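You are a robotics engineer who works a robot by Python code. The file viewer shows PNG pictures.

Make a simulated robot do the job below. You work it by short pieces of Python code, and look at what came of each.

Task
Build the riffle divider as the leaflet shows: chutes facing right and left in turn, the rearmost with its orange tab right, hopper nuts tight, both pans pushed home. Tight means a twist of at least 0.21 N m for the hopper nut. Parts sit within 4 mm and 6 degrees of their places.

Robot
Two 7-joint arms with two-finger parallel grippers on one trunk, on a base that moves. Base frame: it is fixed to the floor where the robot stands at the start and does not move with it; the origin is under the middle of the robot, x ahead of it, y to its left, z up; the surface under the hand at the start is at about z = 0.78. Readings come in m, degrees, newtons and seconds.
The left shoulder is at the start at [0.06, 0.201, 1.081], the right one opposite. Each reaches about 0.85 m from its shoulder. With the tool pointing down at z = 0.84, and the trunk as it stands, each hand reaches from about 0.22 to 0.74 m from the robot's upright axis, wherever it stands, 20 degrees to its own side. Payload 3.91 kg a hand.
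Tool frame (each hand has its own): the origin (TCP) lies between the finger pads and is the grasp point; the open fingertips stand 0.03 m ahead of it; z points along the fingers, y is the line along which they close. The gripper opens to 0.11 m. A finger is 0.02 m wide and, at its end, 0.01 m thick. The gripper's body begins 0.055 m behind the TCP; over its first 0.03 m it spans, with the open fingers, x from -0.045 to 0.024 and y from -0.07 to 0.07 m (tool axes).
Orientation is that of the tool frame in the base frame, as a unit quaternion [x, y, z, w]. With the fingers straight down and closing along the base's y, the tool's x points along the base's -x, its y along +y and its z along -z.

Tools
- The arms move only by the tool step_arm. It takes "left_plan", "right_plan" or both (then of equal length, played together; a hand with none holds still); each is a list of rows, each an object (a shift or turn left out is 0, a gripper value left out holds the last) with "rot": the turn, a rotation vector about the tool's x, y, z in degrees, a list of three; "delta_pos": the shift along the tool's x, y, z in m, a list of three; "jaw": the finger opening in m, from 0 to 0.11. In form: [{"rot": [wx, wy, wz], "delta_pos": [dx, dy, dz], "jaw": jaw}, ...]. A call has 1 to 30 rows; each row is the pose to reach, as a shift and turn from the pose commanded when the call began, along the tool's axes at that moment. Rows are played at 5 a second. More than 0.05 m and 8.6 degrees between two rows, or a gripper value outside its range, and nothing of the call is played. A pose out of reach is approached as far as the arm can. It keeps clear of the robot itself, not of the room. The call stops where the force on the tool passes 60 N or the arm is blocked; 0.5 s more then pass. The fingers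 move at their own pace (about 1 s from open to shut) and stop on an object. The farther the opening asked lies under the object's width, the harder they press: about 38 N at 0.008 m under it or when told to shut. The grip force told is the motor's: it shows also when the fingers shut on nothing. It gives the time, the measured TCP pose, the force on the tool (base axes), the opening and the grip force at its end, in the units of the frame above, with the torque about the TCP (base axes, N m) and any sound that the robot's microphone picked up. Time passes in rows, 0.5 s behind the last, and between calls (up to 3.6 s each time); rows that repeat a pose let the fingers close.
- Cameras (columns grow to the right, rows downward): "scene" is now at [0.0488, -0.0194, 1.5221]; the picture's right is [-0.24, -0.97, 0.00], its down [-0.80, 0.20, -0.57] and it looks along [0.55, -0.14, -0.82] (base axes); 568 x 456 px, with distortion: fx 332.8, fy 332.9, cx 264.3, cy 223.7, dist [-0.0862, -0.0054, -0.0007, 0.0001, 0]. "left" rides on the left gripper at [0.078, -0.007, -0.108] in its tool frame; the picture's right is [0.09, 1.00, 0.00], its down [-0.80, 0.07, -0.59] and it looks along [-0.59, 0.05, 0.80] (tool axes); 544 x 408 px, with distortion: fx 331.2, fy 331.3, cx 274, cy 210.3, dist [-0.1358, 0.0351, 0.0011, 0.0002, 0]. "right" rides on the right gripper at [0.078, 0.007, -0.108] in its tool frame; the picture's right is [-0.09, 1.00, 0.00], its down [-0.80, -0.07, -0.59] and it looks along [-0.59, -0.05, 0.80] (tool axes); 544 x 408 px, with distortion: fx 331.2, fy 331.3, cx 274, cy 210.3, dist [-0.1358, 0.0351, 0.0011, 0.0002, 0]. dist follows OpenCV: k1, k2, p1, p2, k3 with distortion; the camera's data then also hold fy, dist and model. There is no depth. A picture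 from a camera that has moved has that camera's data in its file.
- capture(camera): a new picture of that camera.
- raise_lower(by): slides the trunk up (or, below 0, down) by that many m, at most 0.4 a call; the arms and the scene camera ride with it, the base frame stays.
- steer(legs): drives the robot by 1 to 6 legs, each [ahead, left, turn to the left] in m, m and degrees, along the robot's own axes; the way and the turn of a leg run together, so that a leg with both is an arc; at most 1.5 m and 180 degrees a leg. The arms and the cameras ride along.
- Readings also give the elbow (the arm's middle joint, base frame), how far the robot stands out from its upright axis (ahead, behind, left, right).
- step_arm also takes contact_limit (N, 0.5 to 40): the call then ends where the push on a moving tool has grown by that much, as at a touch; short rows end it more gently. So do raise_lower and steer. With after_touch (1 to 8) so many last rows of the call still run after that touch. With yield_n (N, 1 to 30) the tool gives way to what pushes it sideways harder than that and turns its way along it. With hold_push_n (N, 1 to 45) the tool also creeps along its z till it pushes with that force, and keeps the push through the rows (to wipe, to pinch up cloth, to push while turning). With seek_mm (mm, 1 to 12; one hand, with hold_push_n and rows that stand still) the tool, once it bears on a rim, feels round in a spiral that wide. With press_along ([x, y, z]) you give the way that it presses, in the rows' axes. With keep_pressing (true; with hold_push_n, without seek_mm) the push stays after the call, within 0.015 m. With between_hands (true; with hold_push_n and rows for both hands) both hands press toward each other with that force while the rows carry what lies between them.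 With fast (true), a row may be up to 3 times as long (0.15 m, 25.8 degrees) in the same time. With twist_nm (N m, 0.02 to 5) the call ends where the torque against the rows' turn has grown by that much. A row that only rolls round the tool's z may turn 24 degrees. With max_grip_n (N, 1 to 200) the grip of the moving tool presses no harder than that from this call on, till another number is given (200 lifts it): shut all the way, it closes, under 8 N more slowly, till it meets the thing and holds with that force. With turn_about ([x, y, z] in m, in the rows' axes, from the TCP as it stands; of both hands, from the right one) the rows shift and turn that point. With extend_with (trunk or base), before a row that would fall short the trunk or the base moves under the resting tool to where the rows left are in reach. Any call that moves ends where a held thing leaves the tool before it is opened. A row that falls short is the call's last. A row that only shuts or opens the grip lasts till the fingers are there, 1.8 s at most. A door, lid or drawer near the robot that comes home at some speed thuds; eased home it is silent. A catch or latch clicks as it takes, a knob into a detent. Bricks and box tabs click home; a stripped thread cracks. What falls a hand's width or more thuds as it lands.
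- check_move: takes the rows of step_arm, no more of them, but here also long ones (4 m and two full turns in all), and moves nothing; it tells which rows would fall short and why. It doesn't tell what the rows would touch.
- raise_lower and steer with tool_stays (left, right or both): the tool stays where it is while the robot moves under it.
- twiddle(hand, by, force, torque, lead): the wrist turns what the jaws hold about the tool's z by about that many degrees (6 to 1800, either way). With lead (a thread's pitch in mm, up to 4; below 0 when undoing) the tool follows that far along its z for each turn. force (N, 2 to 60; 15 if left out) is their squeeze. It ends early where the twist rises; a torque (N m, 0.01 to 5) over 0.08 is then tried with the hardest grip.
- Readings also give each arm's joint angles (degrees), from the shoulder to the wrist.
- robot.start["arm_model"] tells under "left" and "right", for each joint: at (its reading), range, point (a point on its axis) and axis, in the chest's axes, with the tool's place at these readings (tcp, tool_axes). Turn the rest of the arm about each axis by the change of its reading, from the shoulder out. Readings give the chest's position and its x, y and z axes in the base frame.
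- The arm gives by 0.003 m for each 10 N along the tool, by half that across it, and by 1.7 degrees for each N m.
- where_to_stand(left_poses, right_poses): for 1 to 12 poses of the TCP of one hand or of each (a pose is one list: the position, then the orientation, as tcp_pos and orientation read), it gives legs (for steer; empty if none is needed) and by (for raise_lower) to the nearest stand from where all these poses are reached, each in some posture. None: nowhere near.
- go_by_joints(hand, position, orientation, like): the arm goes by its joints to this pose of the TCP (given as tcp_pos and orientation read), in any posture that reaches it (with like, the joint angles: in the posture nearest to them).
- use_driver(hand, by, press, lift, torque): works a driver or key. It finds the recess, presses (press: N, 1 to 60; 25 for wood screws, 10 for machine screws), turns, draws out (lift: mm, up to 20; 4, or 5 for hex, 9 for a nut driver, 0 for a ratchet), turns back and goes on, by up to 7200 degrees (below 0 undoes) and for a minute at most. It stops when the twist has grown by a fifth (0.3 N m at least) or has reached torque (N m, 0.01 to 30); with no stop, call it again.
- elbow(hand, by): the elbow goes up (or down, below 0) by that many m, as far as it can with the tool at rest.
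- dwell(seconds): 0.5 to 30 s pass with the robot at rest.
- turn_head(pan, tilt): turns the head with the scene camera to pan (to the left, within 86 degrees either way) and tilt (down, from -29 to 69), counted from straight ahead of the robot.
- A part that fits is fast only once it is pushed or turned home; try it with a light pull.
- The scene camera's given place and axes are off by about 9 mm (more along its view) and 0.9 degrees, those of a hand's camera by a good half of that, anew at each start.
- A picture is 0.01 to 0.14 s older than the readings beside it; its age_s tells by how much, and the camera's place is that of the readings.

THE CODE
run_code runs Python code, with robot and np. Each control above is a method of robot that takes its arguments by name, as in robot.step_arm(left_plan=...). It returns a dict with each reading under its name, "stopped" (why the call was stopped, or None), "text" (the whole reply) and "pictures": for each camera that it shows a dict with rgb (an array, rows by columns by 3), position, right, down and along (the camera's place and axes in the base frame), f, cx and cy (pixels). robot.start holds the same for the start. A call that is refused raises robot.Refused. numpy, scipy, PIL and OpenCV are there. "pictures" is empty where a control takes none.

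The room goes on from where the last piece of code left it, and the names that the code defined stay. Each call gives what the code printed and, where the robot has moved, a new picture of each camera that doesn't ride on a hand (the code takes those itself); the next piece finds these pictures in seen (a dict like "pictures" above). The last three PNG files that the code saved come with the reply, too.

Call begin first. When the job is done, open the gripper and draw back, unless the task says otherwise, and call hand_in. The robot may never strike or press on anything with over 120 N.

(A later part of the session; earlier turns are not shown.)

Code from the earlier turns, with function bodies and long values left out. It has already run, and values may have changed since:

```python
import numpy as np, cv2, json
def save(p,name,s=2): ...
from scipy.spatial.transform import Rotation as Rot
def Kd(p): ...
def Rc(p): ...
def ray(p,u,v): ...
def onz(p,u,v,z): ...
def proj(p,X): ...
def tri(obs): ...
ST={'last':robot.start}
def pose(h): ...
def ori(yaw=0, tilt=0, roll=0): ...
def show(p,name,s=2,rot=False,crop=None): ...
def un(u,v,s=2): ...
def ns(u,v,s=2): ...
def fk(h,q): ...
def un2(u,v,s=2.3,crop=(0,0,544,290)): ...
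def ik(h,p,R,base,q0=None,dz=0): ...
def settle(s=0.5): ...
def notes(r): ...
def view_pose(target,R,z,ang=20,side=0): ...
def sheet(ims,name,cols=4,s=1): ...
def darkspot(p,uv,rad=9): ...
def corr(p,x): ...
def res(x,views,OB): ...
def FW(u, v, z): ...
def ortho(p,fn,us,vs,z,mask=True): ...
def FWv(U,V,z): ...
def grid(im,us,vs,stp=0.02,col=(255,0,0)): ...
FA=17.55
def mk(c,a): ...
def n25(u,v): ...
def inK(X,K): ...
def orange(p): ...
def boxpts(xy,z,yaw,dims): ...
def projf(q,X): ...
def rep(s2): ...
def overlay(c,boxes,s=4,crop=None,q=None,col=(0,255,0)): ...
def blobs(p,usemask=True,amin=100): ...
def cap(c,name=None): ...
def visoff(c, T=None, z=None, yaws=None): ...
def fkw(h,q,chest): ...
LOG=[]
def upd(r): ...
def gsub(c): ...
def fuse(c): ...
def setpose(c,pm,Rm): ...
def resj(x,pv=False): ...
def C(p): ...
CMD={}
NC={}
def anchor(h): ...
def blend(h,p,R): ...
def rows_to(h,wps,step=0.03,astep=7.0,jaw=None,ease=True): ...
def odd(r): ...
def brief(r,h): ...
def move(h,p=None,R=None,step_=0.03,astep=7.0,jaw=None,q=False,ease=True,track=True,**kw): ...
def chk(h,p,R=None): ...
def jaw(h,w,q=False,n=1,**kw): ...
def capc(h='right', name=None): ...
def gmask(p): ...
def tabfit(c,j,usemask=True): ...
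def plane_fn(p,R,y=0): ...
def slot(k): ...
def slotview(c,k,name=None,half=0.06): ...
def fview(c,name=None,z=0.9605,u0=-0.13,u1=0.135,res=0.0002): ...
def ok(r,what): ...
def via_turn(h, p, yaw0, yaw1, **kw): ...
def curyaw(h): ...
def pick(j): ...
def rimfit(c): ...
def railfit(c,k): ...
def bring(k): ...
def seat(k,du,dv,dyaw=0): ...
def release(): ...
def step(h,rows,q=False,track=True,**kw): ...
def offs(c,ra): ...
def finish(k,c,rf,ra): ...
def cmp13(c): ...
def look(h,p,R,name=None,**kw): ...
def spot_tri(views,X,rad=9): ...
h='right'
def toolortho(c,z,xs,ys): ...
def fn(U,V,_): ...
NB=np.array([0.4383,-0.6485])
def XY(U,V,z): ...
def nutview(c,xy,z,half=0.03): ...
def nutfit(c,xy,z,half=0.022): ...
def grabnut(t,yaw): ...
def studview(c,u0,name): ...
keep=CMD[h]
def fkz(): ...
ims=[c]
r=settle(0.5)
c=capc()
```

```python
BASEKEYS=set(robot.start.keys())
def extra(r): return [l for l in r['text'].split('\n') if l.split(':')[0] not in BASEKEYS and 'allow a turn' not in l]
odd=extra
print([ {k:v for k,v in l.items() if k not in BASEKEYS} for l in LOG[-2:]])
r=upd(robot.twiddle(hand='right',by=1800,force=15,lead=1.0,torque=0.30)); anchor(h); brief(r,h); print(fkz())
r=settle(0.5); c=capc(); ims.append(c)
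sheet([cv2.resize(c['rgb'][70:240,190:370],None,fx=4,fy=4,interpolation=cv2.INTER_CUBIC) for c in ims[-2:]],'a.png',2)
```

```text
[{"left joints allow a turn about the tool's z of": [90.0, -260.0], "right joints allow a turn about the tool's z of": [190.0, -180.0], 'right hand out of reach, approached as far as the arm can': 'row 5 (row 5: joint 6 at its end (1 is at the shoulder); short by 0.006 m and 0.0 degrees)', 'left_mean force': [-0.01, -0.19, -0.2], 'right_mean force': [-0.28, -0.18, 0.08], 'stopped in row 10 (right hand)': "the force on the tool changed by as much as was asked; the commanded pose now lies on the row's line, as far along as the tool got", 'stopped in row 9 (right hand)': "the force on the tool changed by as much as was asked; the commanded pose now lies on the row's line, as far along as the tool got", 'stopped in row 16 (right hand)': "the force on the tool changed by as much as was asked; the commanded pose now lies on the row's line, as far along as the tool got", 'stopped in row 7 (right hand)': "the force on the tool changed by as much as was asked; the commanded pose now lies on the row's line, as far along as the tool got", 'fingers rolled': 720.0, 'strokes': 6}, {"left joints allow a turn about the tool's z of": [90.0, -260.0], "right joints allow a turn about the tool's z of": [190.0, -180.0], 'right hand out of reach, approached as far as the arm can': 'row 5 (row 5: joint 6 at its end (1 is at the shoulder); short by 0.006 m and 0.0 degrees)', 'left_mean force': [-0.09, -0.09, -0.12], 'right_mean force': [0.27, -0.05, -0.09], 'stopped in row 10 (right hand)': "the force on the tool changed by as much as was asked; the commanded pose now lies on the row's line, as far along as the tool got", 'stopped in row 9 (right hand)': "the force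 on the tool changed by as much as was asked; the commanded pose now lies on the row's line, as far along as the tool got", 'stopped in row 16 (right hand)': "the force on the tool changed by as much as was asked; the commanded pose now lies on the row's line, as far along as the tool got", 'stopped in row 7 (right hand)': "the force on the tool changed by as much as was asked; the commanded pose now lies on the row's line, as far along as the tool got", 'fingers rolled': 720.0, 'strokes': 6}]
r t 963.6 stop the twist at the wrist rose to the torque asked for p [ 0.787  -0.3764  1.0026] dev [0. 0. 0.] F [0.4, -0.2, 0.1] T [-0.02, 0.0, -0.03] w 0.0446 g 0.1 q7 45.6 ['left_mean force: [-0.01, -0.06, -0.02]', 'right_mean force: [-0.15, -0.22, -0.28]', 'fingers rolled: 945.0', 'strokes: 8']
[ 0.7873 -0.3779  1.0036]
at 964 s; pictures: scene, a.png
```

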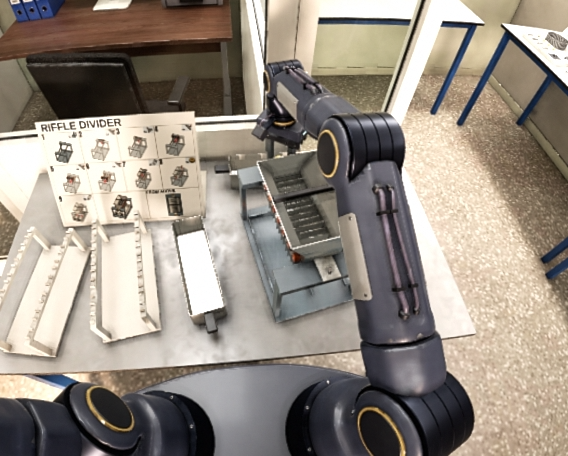

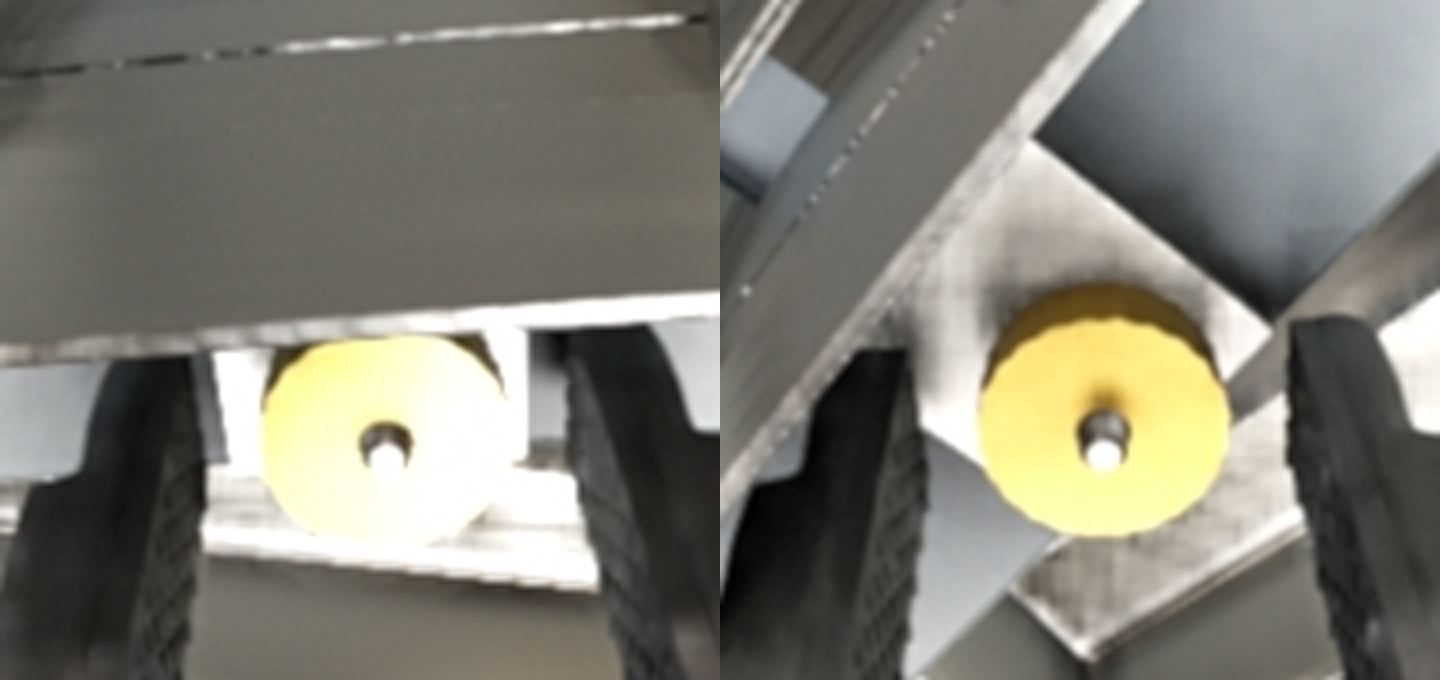

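```python
def proof(target=0.30,maxdeg=14):
    r=jaw(h,0.0,q=True,max_grip_n=200); 
    T0_=np.mean([settle(0.5)['right_torque'][2] for _ in range(4)]); print('grip',r['right_width'],r['right_grip_force'],'F',ST['last']['right_mean force'],'T0',round(T0_,3))
    y0=Rot.from_quat(ST['last']['right_orientation']); q0=ST['last']['right_joint angles'][6]; tot=0
    while tot<maxdeg:
        r=step(h,[{'rot':[0,0,0.7]}],q=True,track=False); tot+=0.7
        T_=np.mean([r['right_torque'][2]]+[settle(0.5)['right_torque'][2] for _ in range(2)])
        print(round(tot,1),'q7',round(ST['last']['right_joint angles'][6]-q0,1),'Tz',round(T_,3),ST['last']['right_mean force'],[l for l in odd(r) if 'mean force' not in l])
        if T_>=target: break
    return T_
r=jaw(h,0.036,q=True)
r=step(h,[{'rot':[0,0,-12.0*i]} for i in range(1,5)],contact_limit=5)
proof()
```

```text
['left_mean force: [0.18, -0.18, 0.01]', 'right_mean force: [0.08, 0.2, -0.28]']
r t 966.4 stop None p [ 0.7874 -0.3769  1.0025] dev [ 0.2 -0.2 -0. ] F [0.6, -0.1, 0.0] T [0.0, -0.02, -0.02] w 0.0356 g 0.0 q7 0.1 
['left_mean force: [-0.17, 0.23, 0.29]', 'right_mean force: [-0.3, 1.0, -0.13]']
grip 0.0292 38.0 F [-1.21, 1.87, -0.02] T0 0.025
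0.7 q7 0.3 Tz 0.15 [-0.26, 0.62, -0.04] []
1.4 q7 1.2 Tz 0.19 [0.54, 0.41, 0.17] []
2.1 q7 1.9 Tz 0.11 [-0.51, 0.11, -2.94] []
2.8 q7 2.4 Tz 0.17 [-1.66, 0.38, -3.57] []
3.5 q7 3.2 Tz 0.173 [-0.5, -0.12, -2.89] []
4.2 q7 3.9 Tz 0.16 [-0.23, -0.37, -3.21] []
4.9 q7 4.6 Tz 0.117 [2.8, -0.4, -3.48] []
5.6 q7 5.5 Tz 0.183 [2.44, -0.08, -3.38] []
6.3 q7 5.8 Tz 0.123 [-0.47, -0.36, -3.12] []
7.0 q7 6.4 Tz 0.157 [-0.15, 0.21, -3.2] []
7.7 q7 7.2 Tz 0.117 [-0.98, 2.52, -3.27] []
8.4 q7 7.5 Tz 0.107 [-0.8, 2.67, -3.25] []
9.1 q7 8.5 Tz 0.16 [-0.88, 0.85, -1.05] []
9.8 q7 9.1 Tz 0.127 [-0.83, -0.27, -2.89] []
10.5 q7 9.8 Tz 0.14 [-0.01, -0.4, -0.01] []
11.2 q7 10.4 Tz 0.097 [-0.37, 0.22, -2.75] []
11.9 q7 11.1 Tz 0.117 [-0.18, -0.2, -0.16] []
12.6 q7 11.8 Tz 0.097 [-0.46, -0.15, -0.15] []
13.3 q7 12.6 Tz 0.07 [0.46, 0.07, -0.22] []
14.0 q7 13.0 Tz 0.05 [-0.09, -0.63, -0.36] []
14.7 q7 13.8 Tz 0.083 [-0.27, -0.66, 0.01] []
at 999 s; pictures: scene
```

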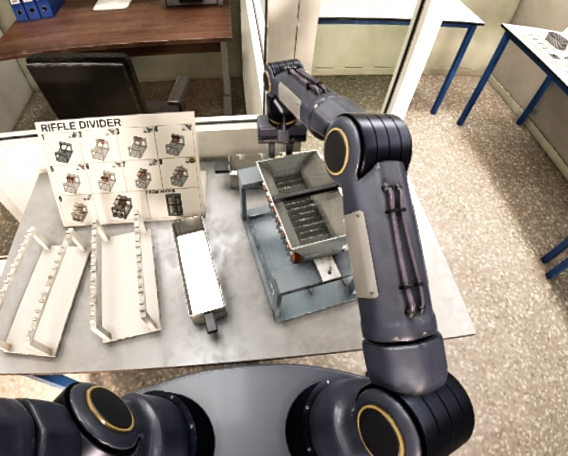

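```python
r=settle(1.0); print(r['text'])
print([(l['time'],l['right_width'],l['right_grip_force'],l['right_torque'][2]) for l in LOG[-66::3]])
c=capc(); show(c,'a.png',5,False,(190,100,370,240))
```

```text
time: 1000.1
left_tcp_pos: [0.2823, 0.2307, 1.1783]
left_orientation: [0.217, 0.976, -0.003, 0.003]
left_wrist_force: [0.8, 0.2, 0.4]
left_mean force: [0.06, -0.12, -0.16]
left_torque: [0.01, 0.0, -0.04]
left_width: 0.1098
left_grip_force: 0.1
left_joint angles: [39.8, -6.3, -15.2, 92.2, -12.7, 77.6, -84.7]
left_elbow: [0.1215, -0.0357, 1.4497]
right_tcp_pos: [0.7871, -0.3764, 1.0013]
right_orientation: [-0.041, 0.999, -0.007, 0.004]
right_wrist_force: [0.2, -1.3, 0.8]
right_mean force: [-0.31, -1.12, 0.02]
right_torque: [0.24, 0.08, 0.08]
right_width: 0.0284
right_grip_force: 38.2
right_joint angles: [-14.5, 66.5, -10.5, 41.2, -11.3, 76.2, 13.8]
right_elbow: [0.4979, -0.4696, 1.2803]
trunk travel left (down, up): [-0.572, 0.018]
robot x, y, heading: [0.1233, -0.3267, 5.4]
stands out: [0.704, 0.287, 0.607, 0.287]
chest position: [0.1224, -0.3287, 1.128]
chest axes: [[0.9955, 0.0947, -0.002], [-0.0947, 0.9955, -0.0008], [0.0019, 0.001, 1.0]]
head pan, tilt: [-5.0, 55.1]
[(968.6, 0.0292, 38.2, 0.01), (970.0, 0.0292, 38.0, 0.14), (971.4, 0.0289, 38.6, 0.15), (973.3, 0.0289, 38.2, 0.1), (974.7, 0.0289, 37.8, 0.17), (976.1, 0.0289, 37.5, 0.2), (977.5, 0.0289, 38.5, 0.12), (978.9, 0.0289, 37.8, 0.13), (980.4, 0.0288, 37.8, 0.17), (981.8, 0.0288, 38.1, 0.11), (983.2, 0.0288, 38.3, 0.15), (984.6, 0.0288, 37.9, 0.17), (985.9, 0.0288, 38.1, 0.12), (987.2, 0.0288, 38.3, 0.15), (988.5, 0.0288, 38.2, 0.13), (989.9, 0.0288, 38.2, 0.11), (991.5, 0.0287, 38.2, 0.1), (992.9, 0.0287, 38.0, 0.12), (994.5, 0.0285, 37.8, 0.08), (995.9, 0.0285, 37.8, 0.09), (997.3, 0.0285, 37.7, 0.05), (998.6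, 0.0285, 38.3, 0.13)]
at 1000 s; pictures: scene, a.png
```

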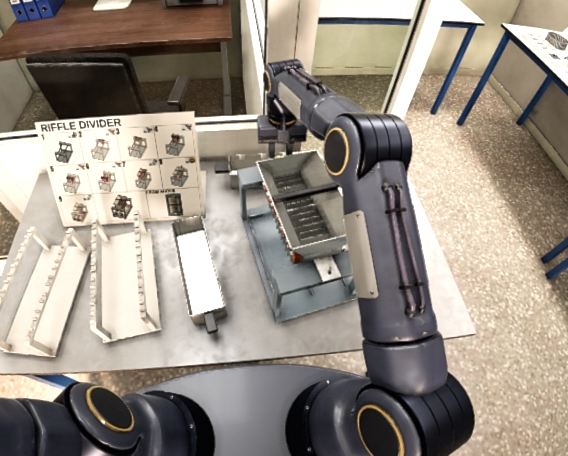

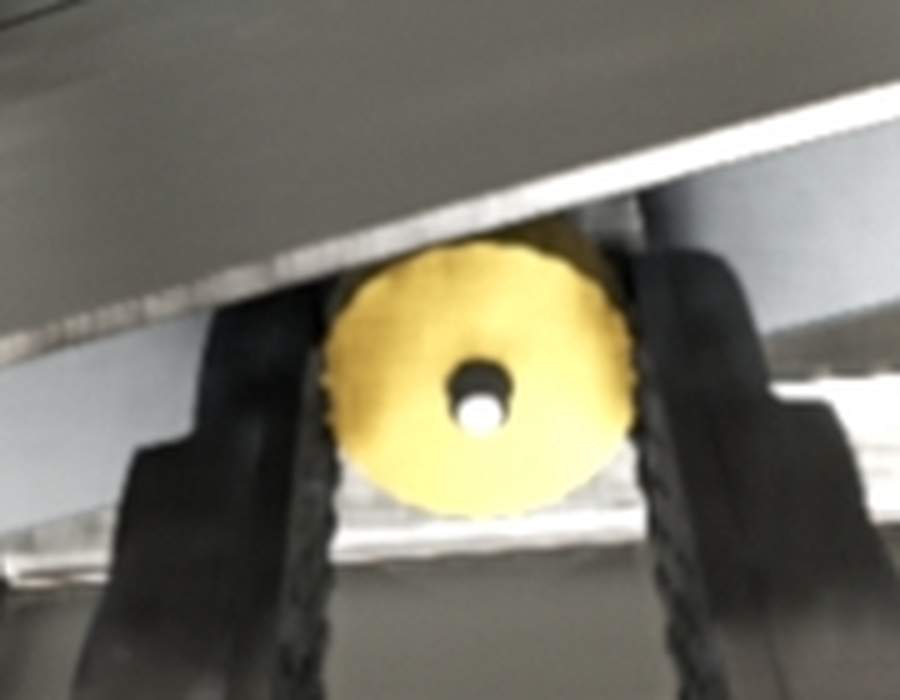

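```python
def twist(lim,n=8,d=1.5):
    q0=ST['last']['right_joint angles'][6]; keep=CMD[h]
    r=step(h,[{'rot':[0,0,d*i]} for i in range(1,n+1)],twist_nm=lim,track=False,q=True)
    Ts=[r['right_torque'][2]]+[settle(0.5)['right_torque'][2] for _ in range(3)]
    print('stop',r['stopped'],'turned',round(ST['last']['right_joint angles'][6]-q0,1),'Tz',Ts,'w',ST['last']['right_width'],'F',ST['last']['right_mean force'])
    return r,Ts
r,Ts=twist(0.22)
```

```text
['stopped in row 3 (right hand): the torque grew by the amount asked; the commanded pose is now the measured one']
stop stopped in row 3 (right hand): the torque grew by the amount asked; the commanded pose is now the measured one turned 3.2 Tz [-0.05, -0.03, -0.03, -0.03] w 0.0282 F [-0.48, -0.52, 0.11]
at 1003 s; pictures: scene
```

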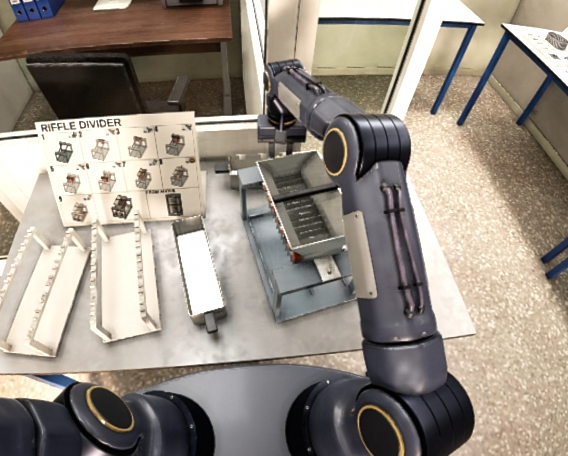

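```python
def proof2(target=0.28,maxdeg=10,d=1.0):
    q0=ST['last']['right_joint angles'][6]; tot=0
    while tot<maxdeg:
        r=step(h,[{'rot':[0,0,d]}],q=True,track=False); tot+=d
        Ts=[r['right_torque'][2]]+[settle(0.5)['right_torque'][2] for _ in range(2)]
        print(round(tot,1),'q7',round(ST['last']['right_joint angles'][6]-q0,1),'Tz',Ts,'w',ST['last']['right_width'],ST['last']['right_mean force'],[l for l in odd(r) if 'mean force' not in l])
        if np.mean(Ts)>=target: break
    return np.mean(Ts)
proof2()
```

```text
1.0 q7 0.3 Tz [0.17, 0.14, 0.07] w 0.0282 [-0.28, -0.49, 2.38] []
2.0 q7 1.5 Tz [0.32, 0.21, 0.08] w 0.0282 [0.75, -0.29, 1.98] []
3.0 q7 2.5 Tz [0.34, 0.22, 0.13] w 0.0282 [0.26, -2.26, 2.83] []
4.0 q7 3.2 Tz [0.32, 0.2, 0.15] w 0.0282 [0.33, -1.05, 2.06] []
5.0 q7 4.0 Tz [0.36, 0.18, 0.13] w 0.0282 [0.24, -0.82, 4.53] []
6.0 q7 5.2 Tz [0.39, 0.21, 0.12] w 0.0282 [0.25, 0.06, 2.45] []
7.0 q7 6.2 Tz [0.36, 0.18, 0.1] w 0.0282 [-0.43, -0.56, 2.18] []
8.0 q7 6.9 Tz [0.4, 0.21, 0.11] w 0.0282 [0.1, -0.46, 2.12] []
9.0 q7 7.9 Tz [0.34, 0.26, 0.15] w 0.0282 [0.17, -0.13, 2.56] []
10.0 q7 8.6 Tz [0.34, 0.19, 0.11] w 0.0282 [0.28, 2.86, 1.73] []
at 1018 s; pictures: scene
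```

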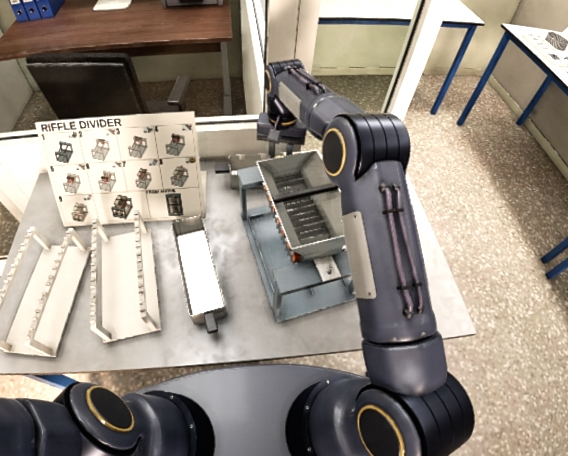

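```python
cA=ims[-1]; cB=c; cC=capc()
r=jaw(h,0.036); cD=capc()
for c_ in(cA,cB,cC,cD): setpose(c_,*c_['fused'])
us=np.arange(0.115,0.19,0.00015); vs=np.arange(0.04,-0.04,-0.00015)
sheet([grid(ortho(c_,FWv,us,vs,0.979,False)[0],us,vs,0.01) for c_ in(cA,cB,cC)],'a.png',3)
def knurl(c_,u0):
    p,R=c_['est']; t,dia=nutfit(c_,FW(u0,0,0)[:2],0.979)
    th=np.radians(np.arange(0,360,0.5)); rs=np.arange(0.011,0.019,0.00005)
    g=ortho(c_,lambda T,Rr,z:(FW(u0,0,0)[0]+Rr*np.cos(T),FW(u0,0,0)[1]+Rr*np.sin(T),z),th,rs,0.979,False)[0]
    return g
sheet([cv2.resize(knurl(c_,0.1602),None,fx=2,fy=1) for c_ in(cA,cB,cC,cD)],'b.png',1)
```

```text
r t 1018.7 stop None p [ 0.7871 -0.3783  1.0008] dev [ 0.  -1.9 -0.7] F [-0.3, 0.1, 0.1] T [0.01, -0.03, -0.03] w 0.0363 g 0.1 q7 26.2 ['left_mean force: [-0.04, 0.21, 0.11]', 'right_mean force: [0.27, 1.06, 0.75]']
at 1019 s; pictures: scene, a.png, b.png
```

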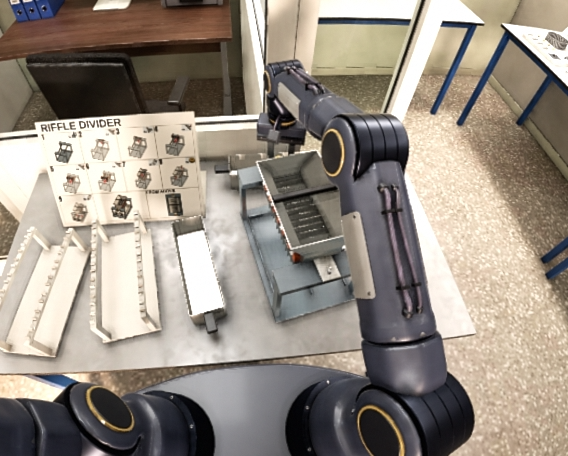

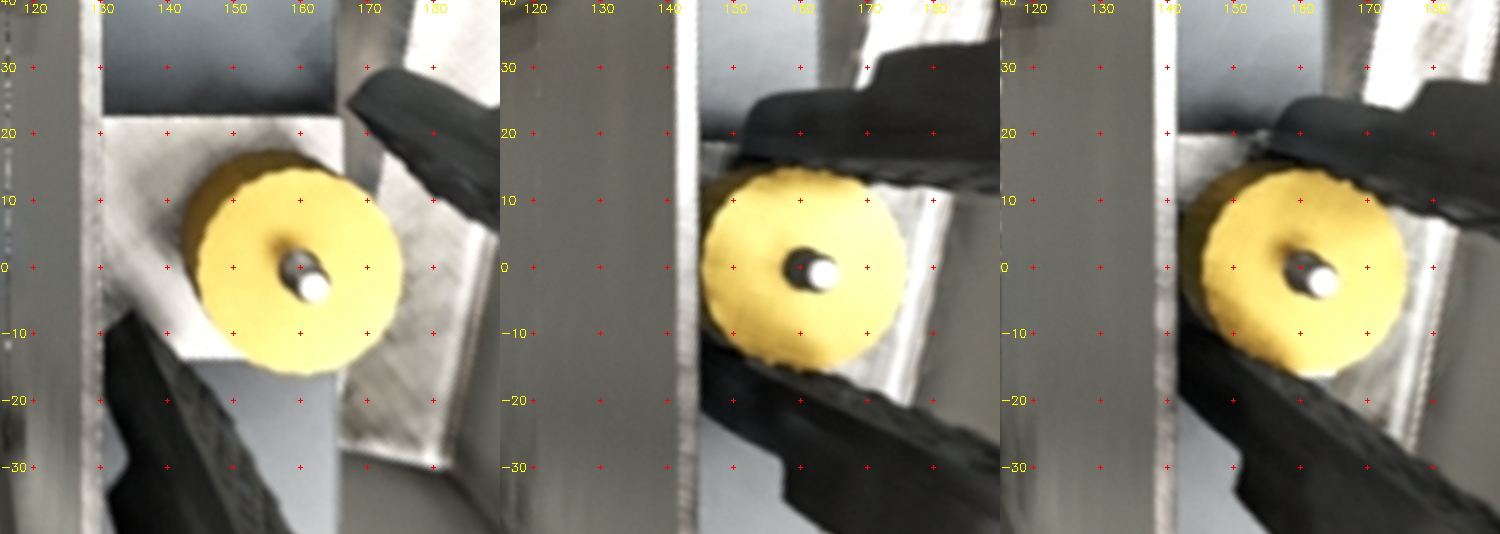

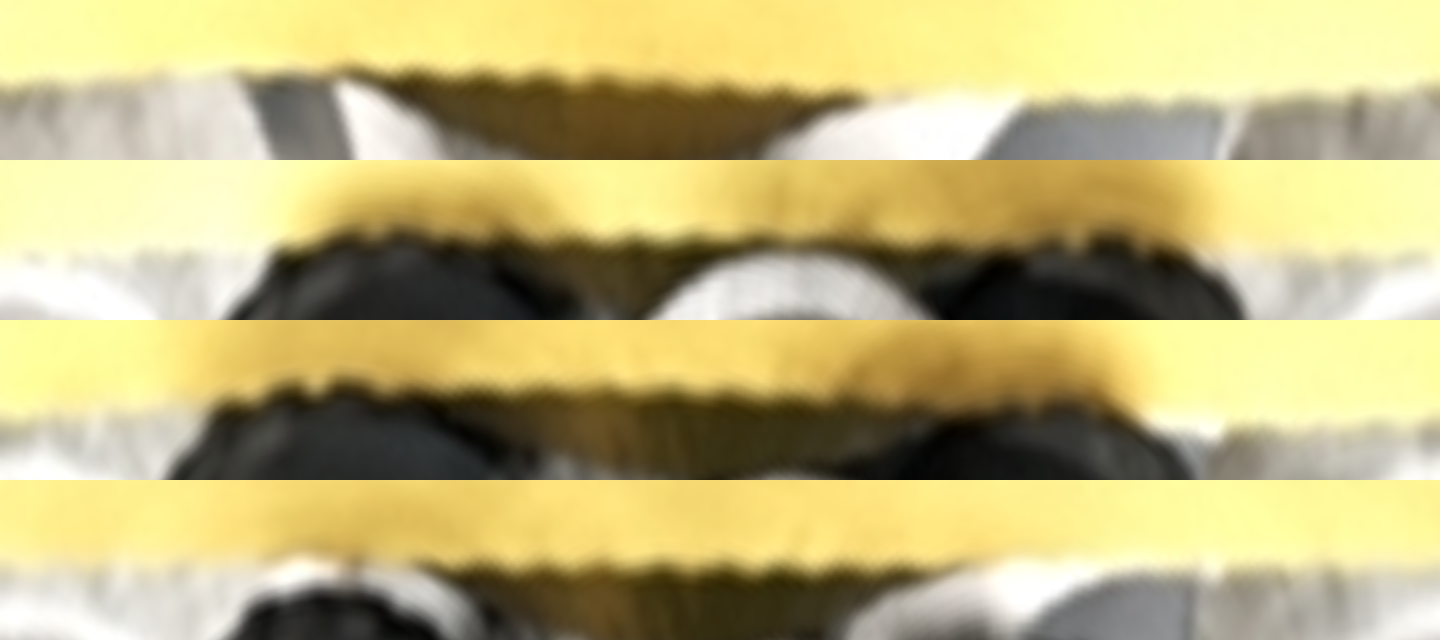

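```python
print([k for k in ST['last'] if k not in BASEKEYS])
SEENKEYS=set(ST['last'].keys())
def upd(r):
    new=[k for k in r if k not in SEENKEYS and 'stopped in row' not in k]
    for l in r['text'].split('\n'):
        if any(w in l.lower() for w in('sound','heard','click','thud','crack','micro')) or l.split(':')[0] in new: print('  >>',l)
    SEENKEYS.update(new)
    if 'left_tcp_pos' in r or 'right_tcp_pos' in r:
        d=dict(ST['last']); d.update(r); ST['last']=d
        LOG.append({k:v for k,v in d.items() if k not in('pictures','text','arm_model')})
    return r
def odd(r): return [l for l in extra(r) if 'mean force' not in l and 'stopped in row' not in l]
anchor(h)
ok(move(h,np.r_[CMD[h][0][:2],1.09],None,step_=0.006,contact_limit=5),'up')
via_turn(h,[0.66,-0.60,1.10],curyaw(h),FA,jaw=0.05)
via_turn(h,np.r_[NB+[0.0,0],1.04],curyaw(h),FA+0,jaw=0.05)
settle(0.5); c=capc(); t,dia=nutfit(c,NB,0.796); print(t,dia); show(c,'a.png',2,False,(0,0,544,280))
for yw in(FA,FA-60,FA+60): print(chk(h,np.r_[t,0.815],ori(yw)))
```

```text
["left joints allow a turn about the tool's z of", "right joints allow a turn about the tool's z of", 'right hand out of reach, approached as far as the arm can', 'left_mean force', 'right_mean force', 'stopped in row 10 (right hand)', 'stopped in row 9 (right hand)', 'stopped in row 16 (right hand)', 'stopped in row 7 (right hand)', 'fingers rolled', 'strokes', 'stopped in row 3 (right hand)']
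r t 1023.1 stop None p [ 0.7879 -0.377   1.092 ] dev [0.4 0.7 1. ] F [-0.1, 0.5, 0.2] T [-0.02, -0.01, -0.03] w 0.0363 g 0.0 q7 25.4 
[ 0.4364 -0.6486] 4.931417169986901
every row is in reach
every row is in reach
every row is in reach
at 1029 s; pictures: scene, a.png
```

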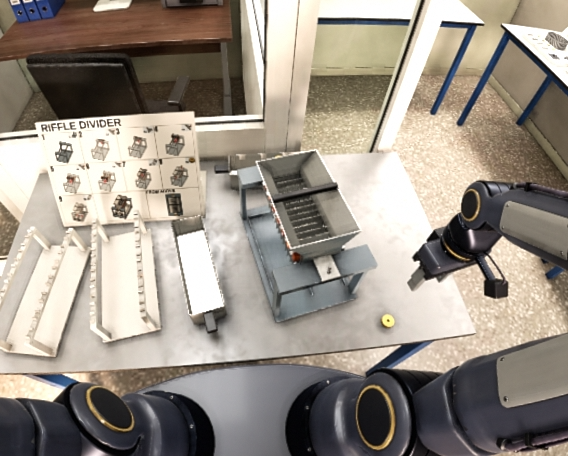

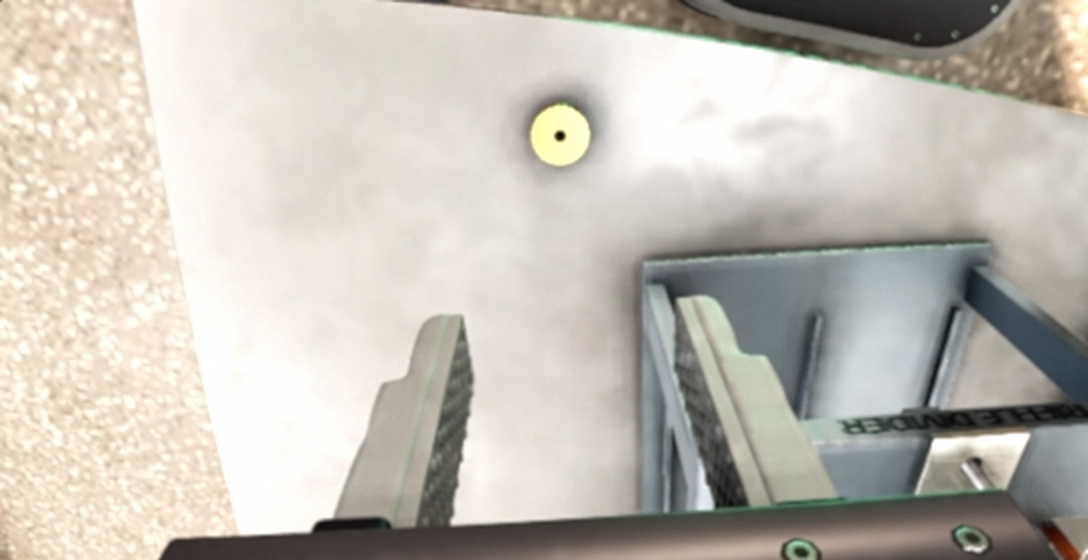

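```python
ok(move(h,np.r_[t,0.85],ori(FA),step_=0.01,contact_limit=5),'pre'); settle(0.6); c=capc()
t,dia=nutfit(c,t,0.796); print(t,dia)
g1,g2,NOFF=grabnut(t,FA)
sheet([cv2.resize(c['rgb'][100:260,190:370],None,fx=4,fy=4,interpolation=cv2.INTER_CUBIC) for c in(g1,g2)],'a.png',2)
ok(move(h,np.r_[CMD[h][0][:2],1.08],None,step_=0.02,q=True),'up')
via_turn(h,FW(-0.175,-0.01,1.08),curyaw(h),FA+90)
ok(move(h,FW(-0.1602,0.0004,1.075),ori(FA+90),step_=0.008),'over')
ok(move(h,FW(-0.1602,0.0004,1.056),ori(FA+90),step_=0.004,contact_limit=3),'hover'); settle(0.6); c=capc()
print((inK(c['fused'][0],FWv)-inK(c['est'][0],FWv))*1000); studview(c,-0.16,'b.png')
```

```text
r t 1037.8 stop None p [ 0.4365 -0.6477  0.8478] dev [ 0.1  0.7 -1.8] F [-0.1, 0.7, 1.2] T [0.02, -0.01, -0.01] w 0.0502 g 0.1 q7 -18.6 
[ 0.4376 -0.6485] 5.989982501697053
r t 1040.9 stop None p [ 0.4376 -0.6488  0.8144] dev [ 0.  -0.3 -0.6] F [0.1, -0.4, -0.2] T [-0.01, -0.03, 0.01] w 0.0422 g 0.0 q7 -18.2 
off [-1.4486  0.6101] 6.194791350668545
r t 1043.5 stop None p [ 0.4379 -0.648   0.8139] dev [ 1.8 -0.1 -1.1] F [0.0, -0.2, 0.4] T [-0.03, -0.01, -0.03] w 0.0285 g 22.4 q7 -18.3 
r t 1045.6 stop None p [ 0.4365 -0.6472  0.8435] dev [ 0.4  0.7 -1.5] F [-0.4, 0.8, -0.6] T [-0.04, 0.0, 0.0] w 0.0285 g 22.4 q7 -18.8 
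in hand [ 0.0539 -0.2142 -0.    ] 6.157684113545705
in hand [ 0.0055 -0.2179 -0.    ] 6.166981855108649
r t 1054.2 stop None p [ 0.4822 -0.4735  1.0743] dev [ 0.3  0.1 -0.6] F [-0.8, -0.6, -0.3] T [0.0, 0.01, 0.01] w 0.0285 g 22.1 q7 -73.8 
r t 1056.1 stop None p [ 0.4805 -0.4746  1.0554] dev [-1.2 -0.8 -0.5] F [0.3, -0.6, 0.0] T [-0.01, 0.01, -0.05] w 0.0285 g 22.4 q7 -73.2 
[-1.5814 -0.4323 -0.4597]
at 1057 s; pictures: scene, a.png, b.png
```

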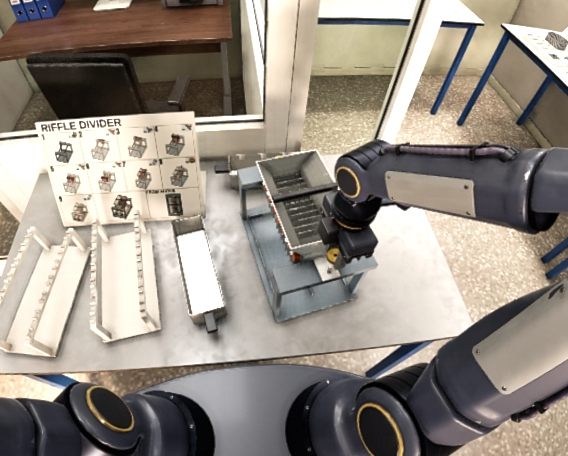

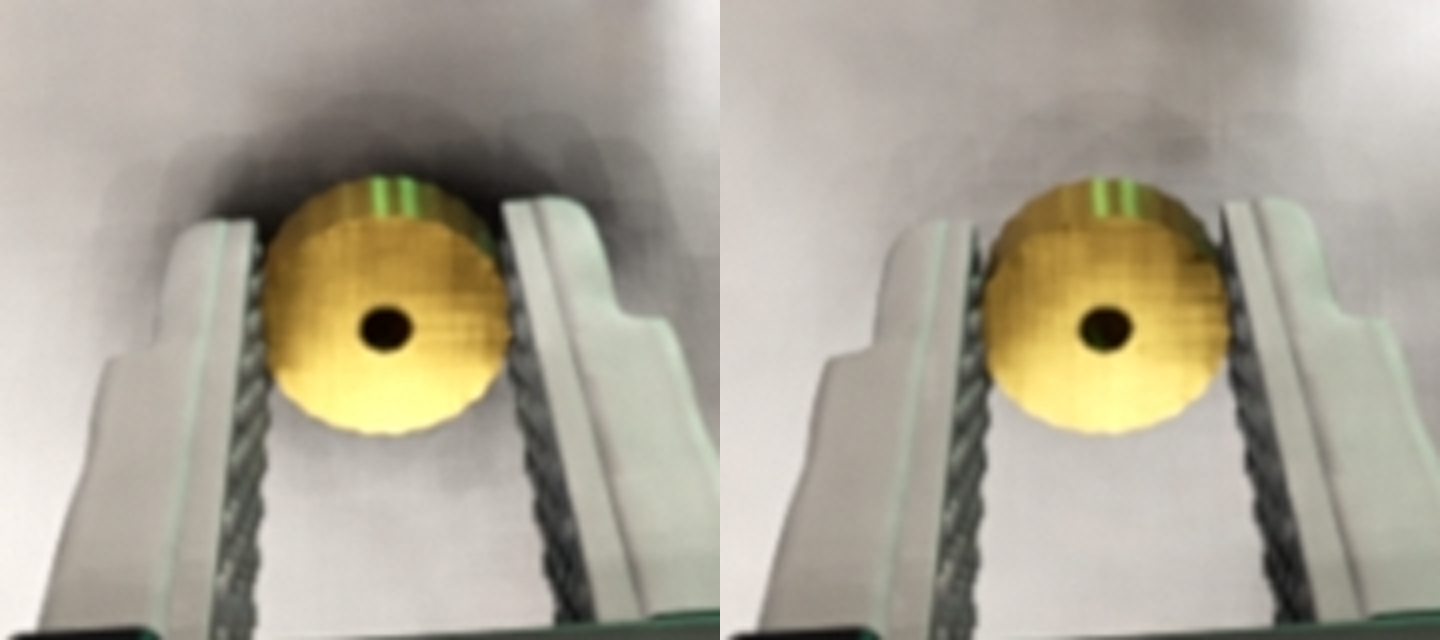

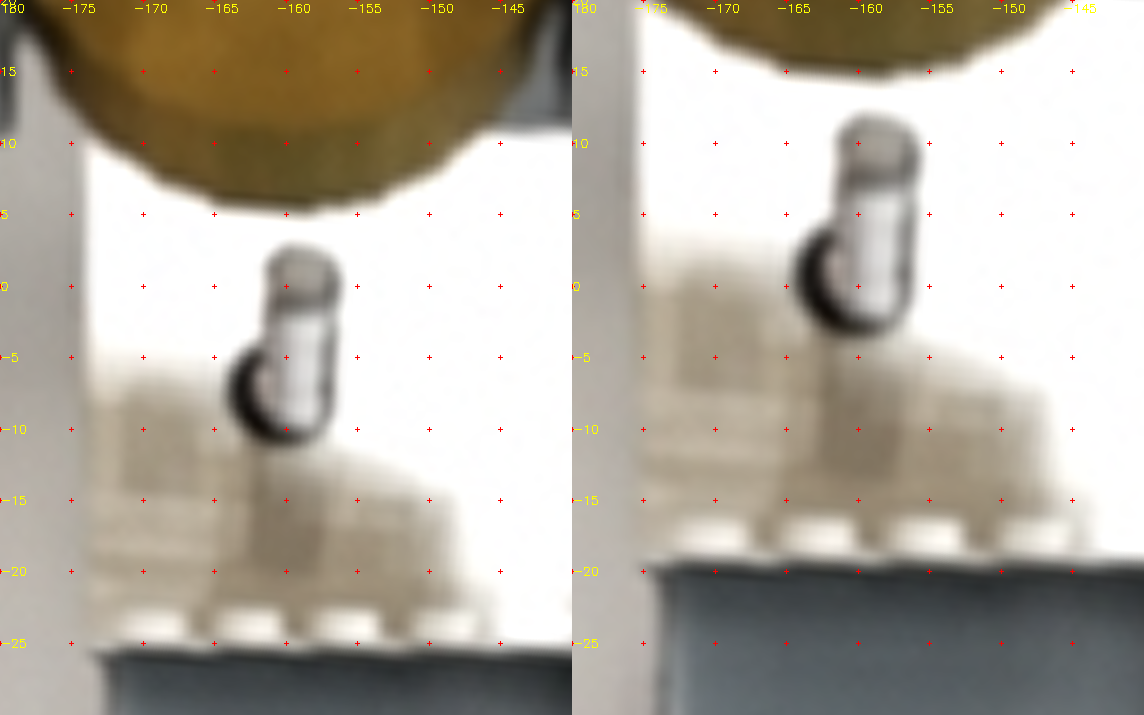

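```python
ok(move(h,FW(-0.1591,0.0009,1.028),ori(FA+90),step_=0.004,contact_limit=3,track=False),'near')
keep=CMD[h]
r=move(h,FW(-0.1591,0.0009,1.000),ori(FA+90),step_=0.001,contact_limit=2.5,track=False,ease=False)
r=settle(0.6); print(r['right_mean force'],r['right_torque'],inK(pose(h)[0],FWv))
CMD[h]=(np.r_[keep[0][:2],pose(h)[0][2]],keep[1]); NC[h]=3
c=capc(); show(c,'a.png',5,False,(190,70,370,240))
```

```text
r t 1058.9 stop None p [ 0.4829 -0.4729  1.0275] dev [ 0.2 -0.  -0.5] F [-0.4, 0.7, 0.0] T [0.0, -0.01, 0.03] w 0.0285 g 22.2 q7 -71.6 
r t 1061.5 stop stopped in row 10 (right hand): the force on the tool changed by as much as was asked; the commanded pose now lies on the row's line, as far along as the tool got p [ 0.4823 -0.4728  1.0203] dev [0. 0. 0.] F [0.6, -0.7, 0.0] T [-0.07, 0.01, 0.04] w 0.0285 g 21.8 q7 -71.0 
[0.05, -0.61, -0.07] [0.0, 0.03, 0.0] [-0.1593  0.0014  1.0207]
at 1062 s; pictures: scene, a.png
```

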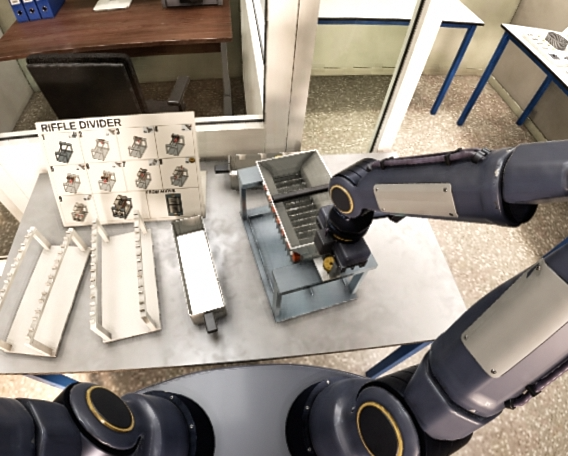

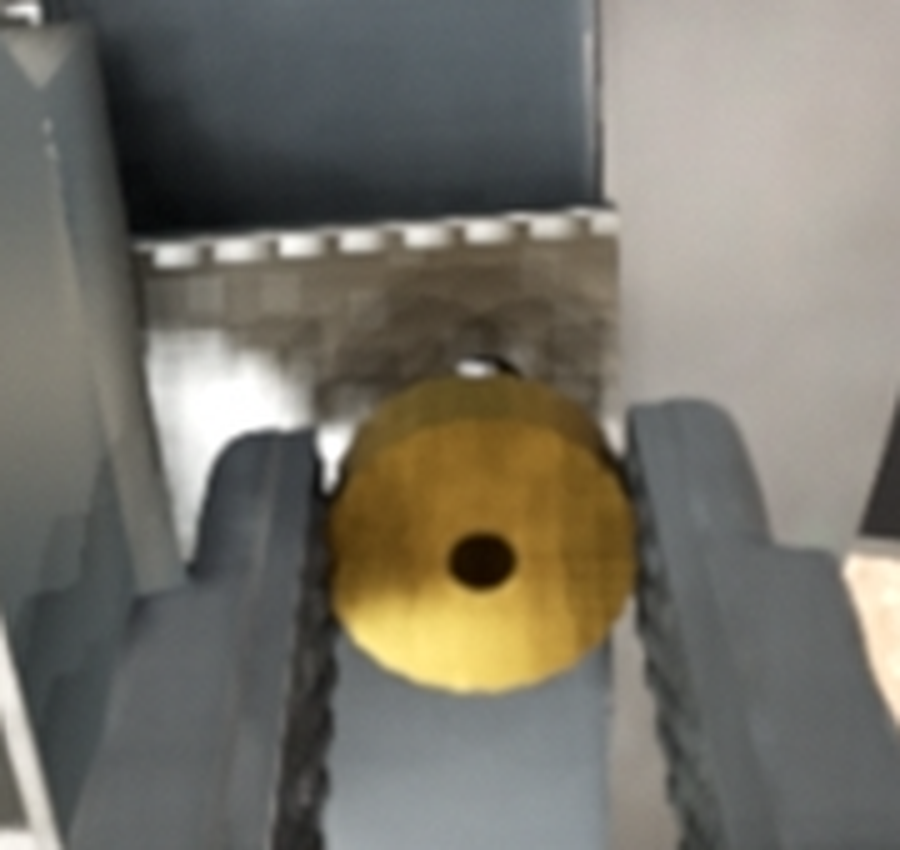

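```python
print(np.array(nutfit(c,CMD[h][0][:2],c['est'][0][2]-0.019)[0])-CMD[h][0][:2], inK(c['est'][0],FWv), inK(c['fused'][0],FWv))
studview(c,-0.16,'b.png')
```

```text
[0.0003 0.    ] [-0.1591  0.0009  1.0207] [-0.1594  0.0007  1.0202]
at 1062 s; pictures: b.png
```

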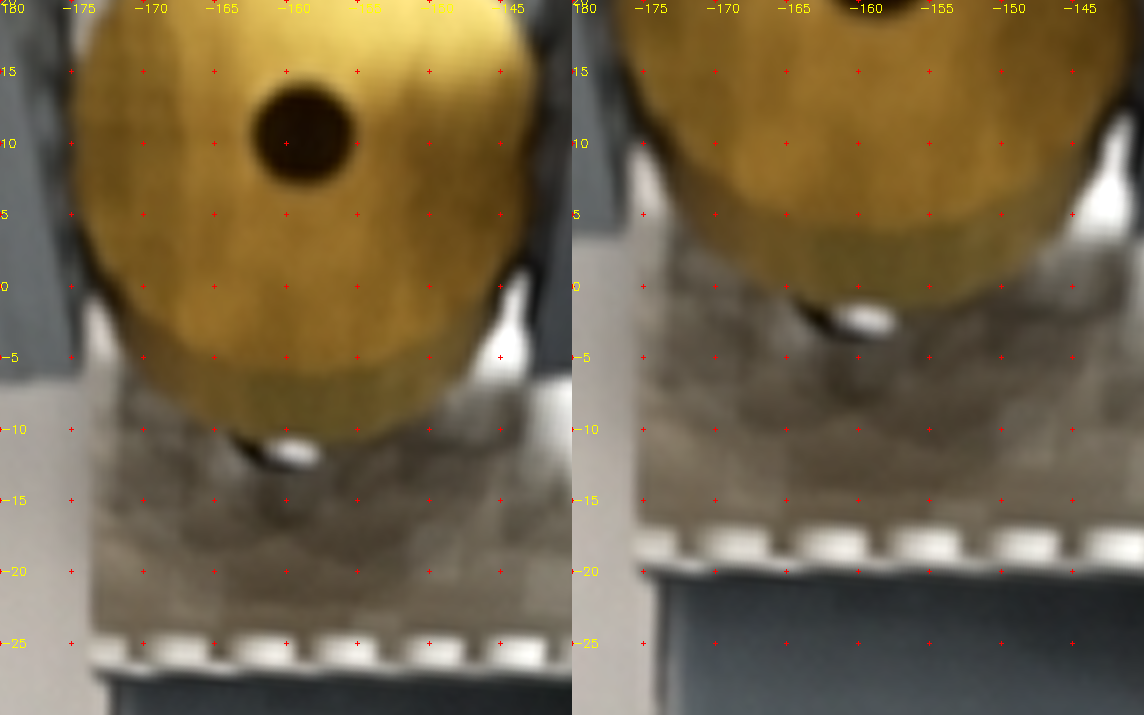

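```python
ok(move(h,FW(-0.1591,0.0009,1.023),ori(FA+90),track=False,q=True),'up')
ok(move(h,FW(-0.1595,-0.0001,1.023),ori(FA+90),track=False,q=True),'shift')
keep=CMD[h]
r=move(h,FW(-0.1595,-0.0001,1.000),ori(FA+90),step_=0.001,contact_limit=2.5,track=False,ease=False)
r=settle(0.6); print(r['right_mean force'],r['right_torque'],inK(pose(h)[0],FWv))
CMD[h]=(np.r_[keep[0][:2],pose(h)[0][2]],keep[1]); NC[h]=3
c=capc(); show(c,'a.png',5,False,(190,70,370,240))
```

```text
r t 1064.5 stop stopped in row 5 (right hand): the force on the tool changed by as much as was asked; the commanded pose now lies on the row's line, as far along as the tool got p [ 0.4812 -0.4745  1.019 ] dev [0. 0. 0.] F [0.6, 0.4, -1.5] T [0.01, 0.03, -0.03] w 0.0285 g 22.6 q7 -71.4 
[-0.02, 0.34, -0.93] [0.05, -0.01, -0.03] [-0.1611 -0.0002  1.019 ]
at 1065 s; pictures: scene, a.png
```

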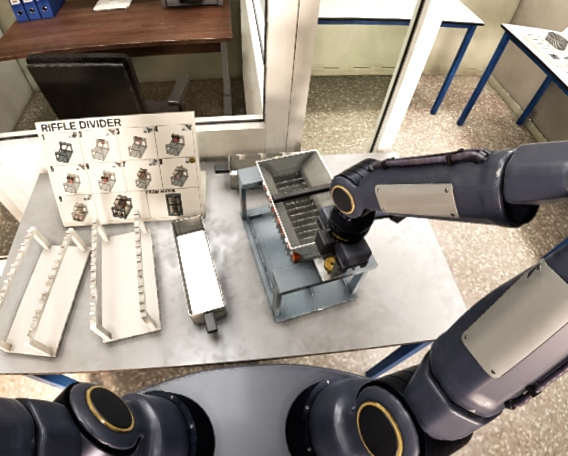

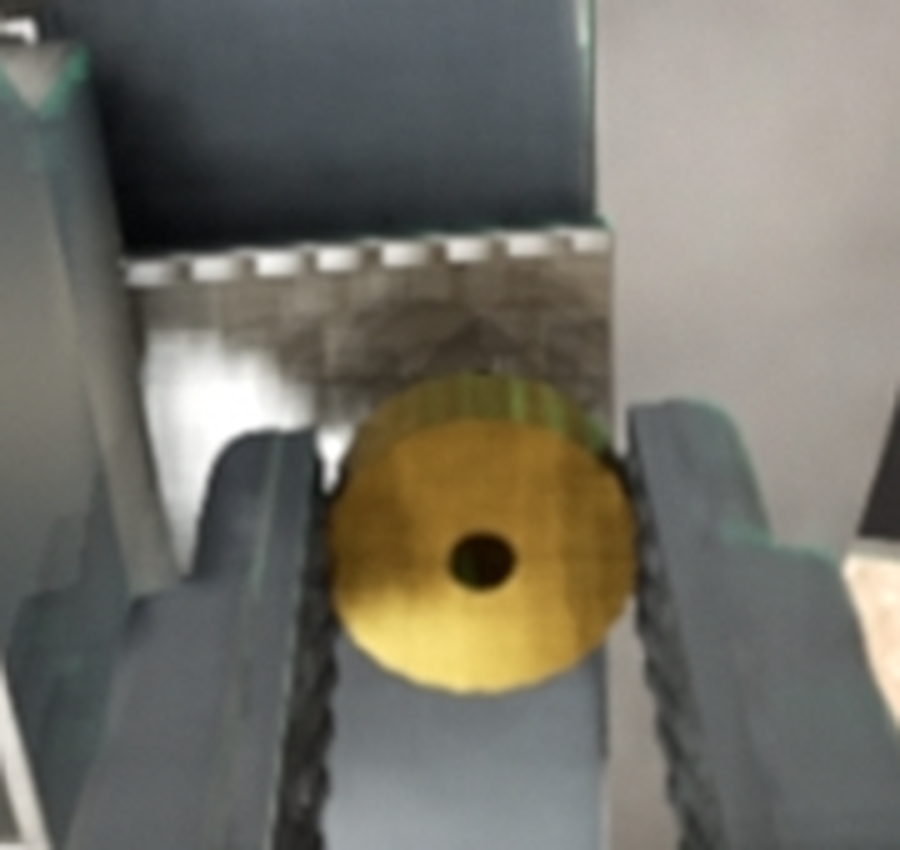

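```python
r=jaw(h,0.0,max_grip_n=38)
r=step(h,[{}]*3,hold_push_n=5,seek_mm=2.5); print([l for l in r['text'].split('\n') if l.split(':')[0] not in BASEKEYS])
r=settle(0.6); print(r['right_mean force'],r['right_torque'],inK(pose(h)[0],FWv))
c=capc(); show(c,'a.png',5,False,(190,70,370,240))
```

```text
r t 1065.8 stop None p [ 0.4811 -0.4748  1.0203] dev [-1.6 -0.9  1.3] F [0.2, 0.5, -0.8] T [0.01, -0.01, 0.0] w 0.0284 g 37.2 q7 -71.3 
  >> the right tool went since the first touch: [0.0, 0.0001, 0.0]
r t 1072.8 stop stopped in row 3 (right hand): it sank and bears again, or is held from two sides; the commanded pose is now the measured one p [ 0.4818 -0.4743  1.0052] dev [0. 0. 0.] F [0.6, -0.8, -0.6] T [-0.07, -0.04, -0.03] w 0.0284 g 37.0 q7 -69.9 ['the right tool went since the first touch: [0.0, 0.0001, 0.0]']
['left_mean force: [0.03, 0.08, 0.11]', 'right_mean force: [0.29, 0.26, 2.78]', "right joints allow a turn about the tool's z of: [330.0, -110.0]", 'the right tool went since the first touch: [0.0, 0.0001, 0.0]', 'stopped in row 3 (right hand): it sank and bears again, or is held from two sides; the commanded pose is now the measured one']
[0.72, -2.3, -1.76] [-0.12, -0.08, 0.0] [-0.1604 -0.0002  1.0052]
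at 1073 s; pictures: scene, a.png
```

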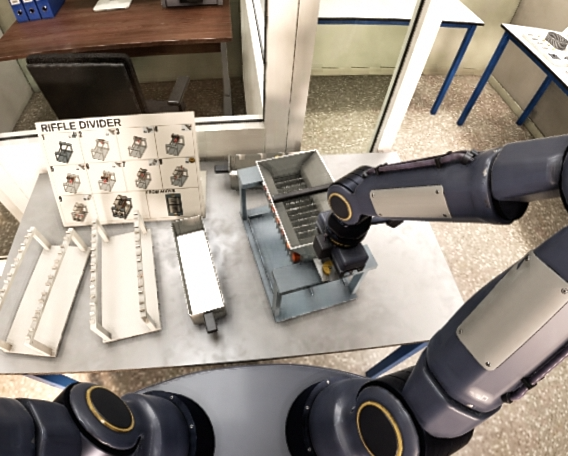

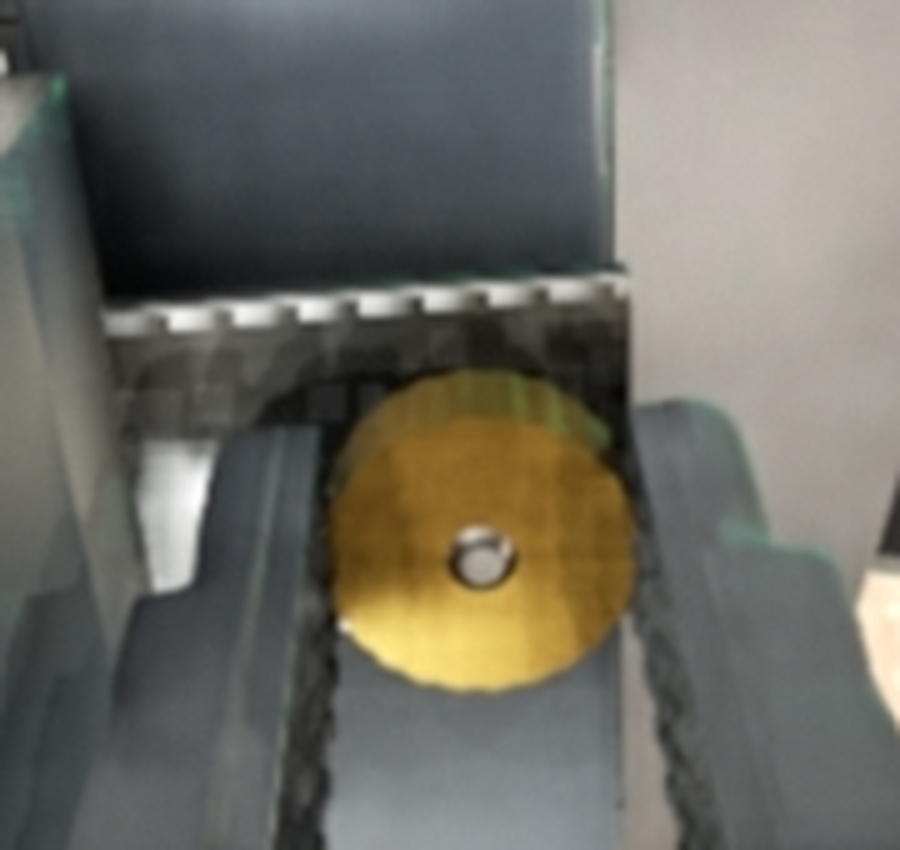

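```python
r=step(h,[{'rot':[0,0,15.0*i]} for i in range(1,15)],hold_push_n=3,twist_nm=0.15)
assert not r['stopped']
r=jaw(h,0.037,max_grip_n=200)
r=step(h,[{'rot':[0,0,-20.0*i]} for i in range(1,7)])
r=settle(0.5); c=capc(); ims=[c]
r=upd(robot.twiddle(hand='right',by=1800,force=15,lead=1.0,torque=0.32)); anchor(h); brief(r,h)
r=settle(0.5); c=capc(); ims.append(c)
sheet([cv2.resize(c['rgb'][70:240,190:370],None,fx=4,fy=4,interpolation=cv2.INTER_CUBIC) for c in ims[-2:]],'a.png',2)
```

```text
r t 1076.7 stop None p [ 0.4822 -0.4734  1.0048] dev [0. 0. 0.] F [0.7, -0.1, 0.6] T [0.0, -0.02, 0.0] w 0.0284 g 36.7 q7 116.7 
r t 1077.4 stop None p [ 0.4818 -0.4737  1.0043] dev [-0.4 -0.3 -0.5] F [1.4, 0.1, 0.4] T [0.0, 0.02, 0.01] w 0.0374 g 0.1 q7 116.7 
r t 1079.2 stop None p [ 0.4807 -0.4743  1.0039] dev [-0.8 -0.5 -0.5] F [-0.5, 0.2, 0.4] T [0.0, -0.01, 0.0] w 0.0374 g 0.1 q7 14.0 
r t 1153.9 stop None p [ 0.4607 -0.4734  0.9995] dev [0. 0. 0.] F [-32.2, -19.8, -1.0] T [0.15, -0.34, 0.05] w 0.0959 g 0.0 q7 171.1 ['fingers rolled: 461.0', 'strokes: 7']
at 1154 s; pictures: scene, a.png
```

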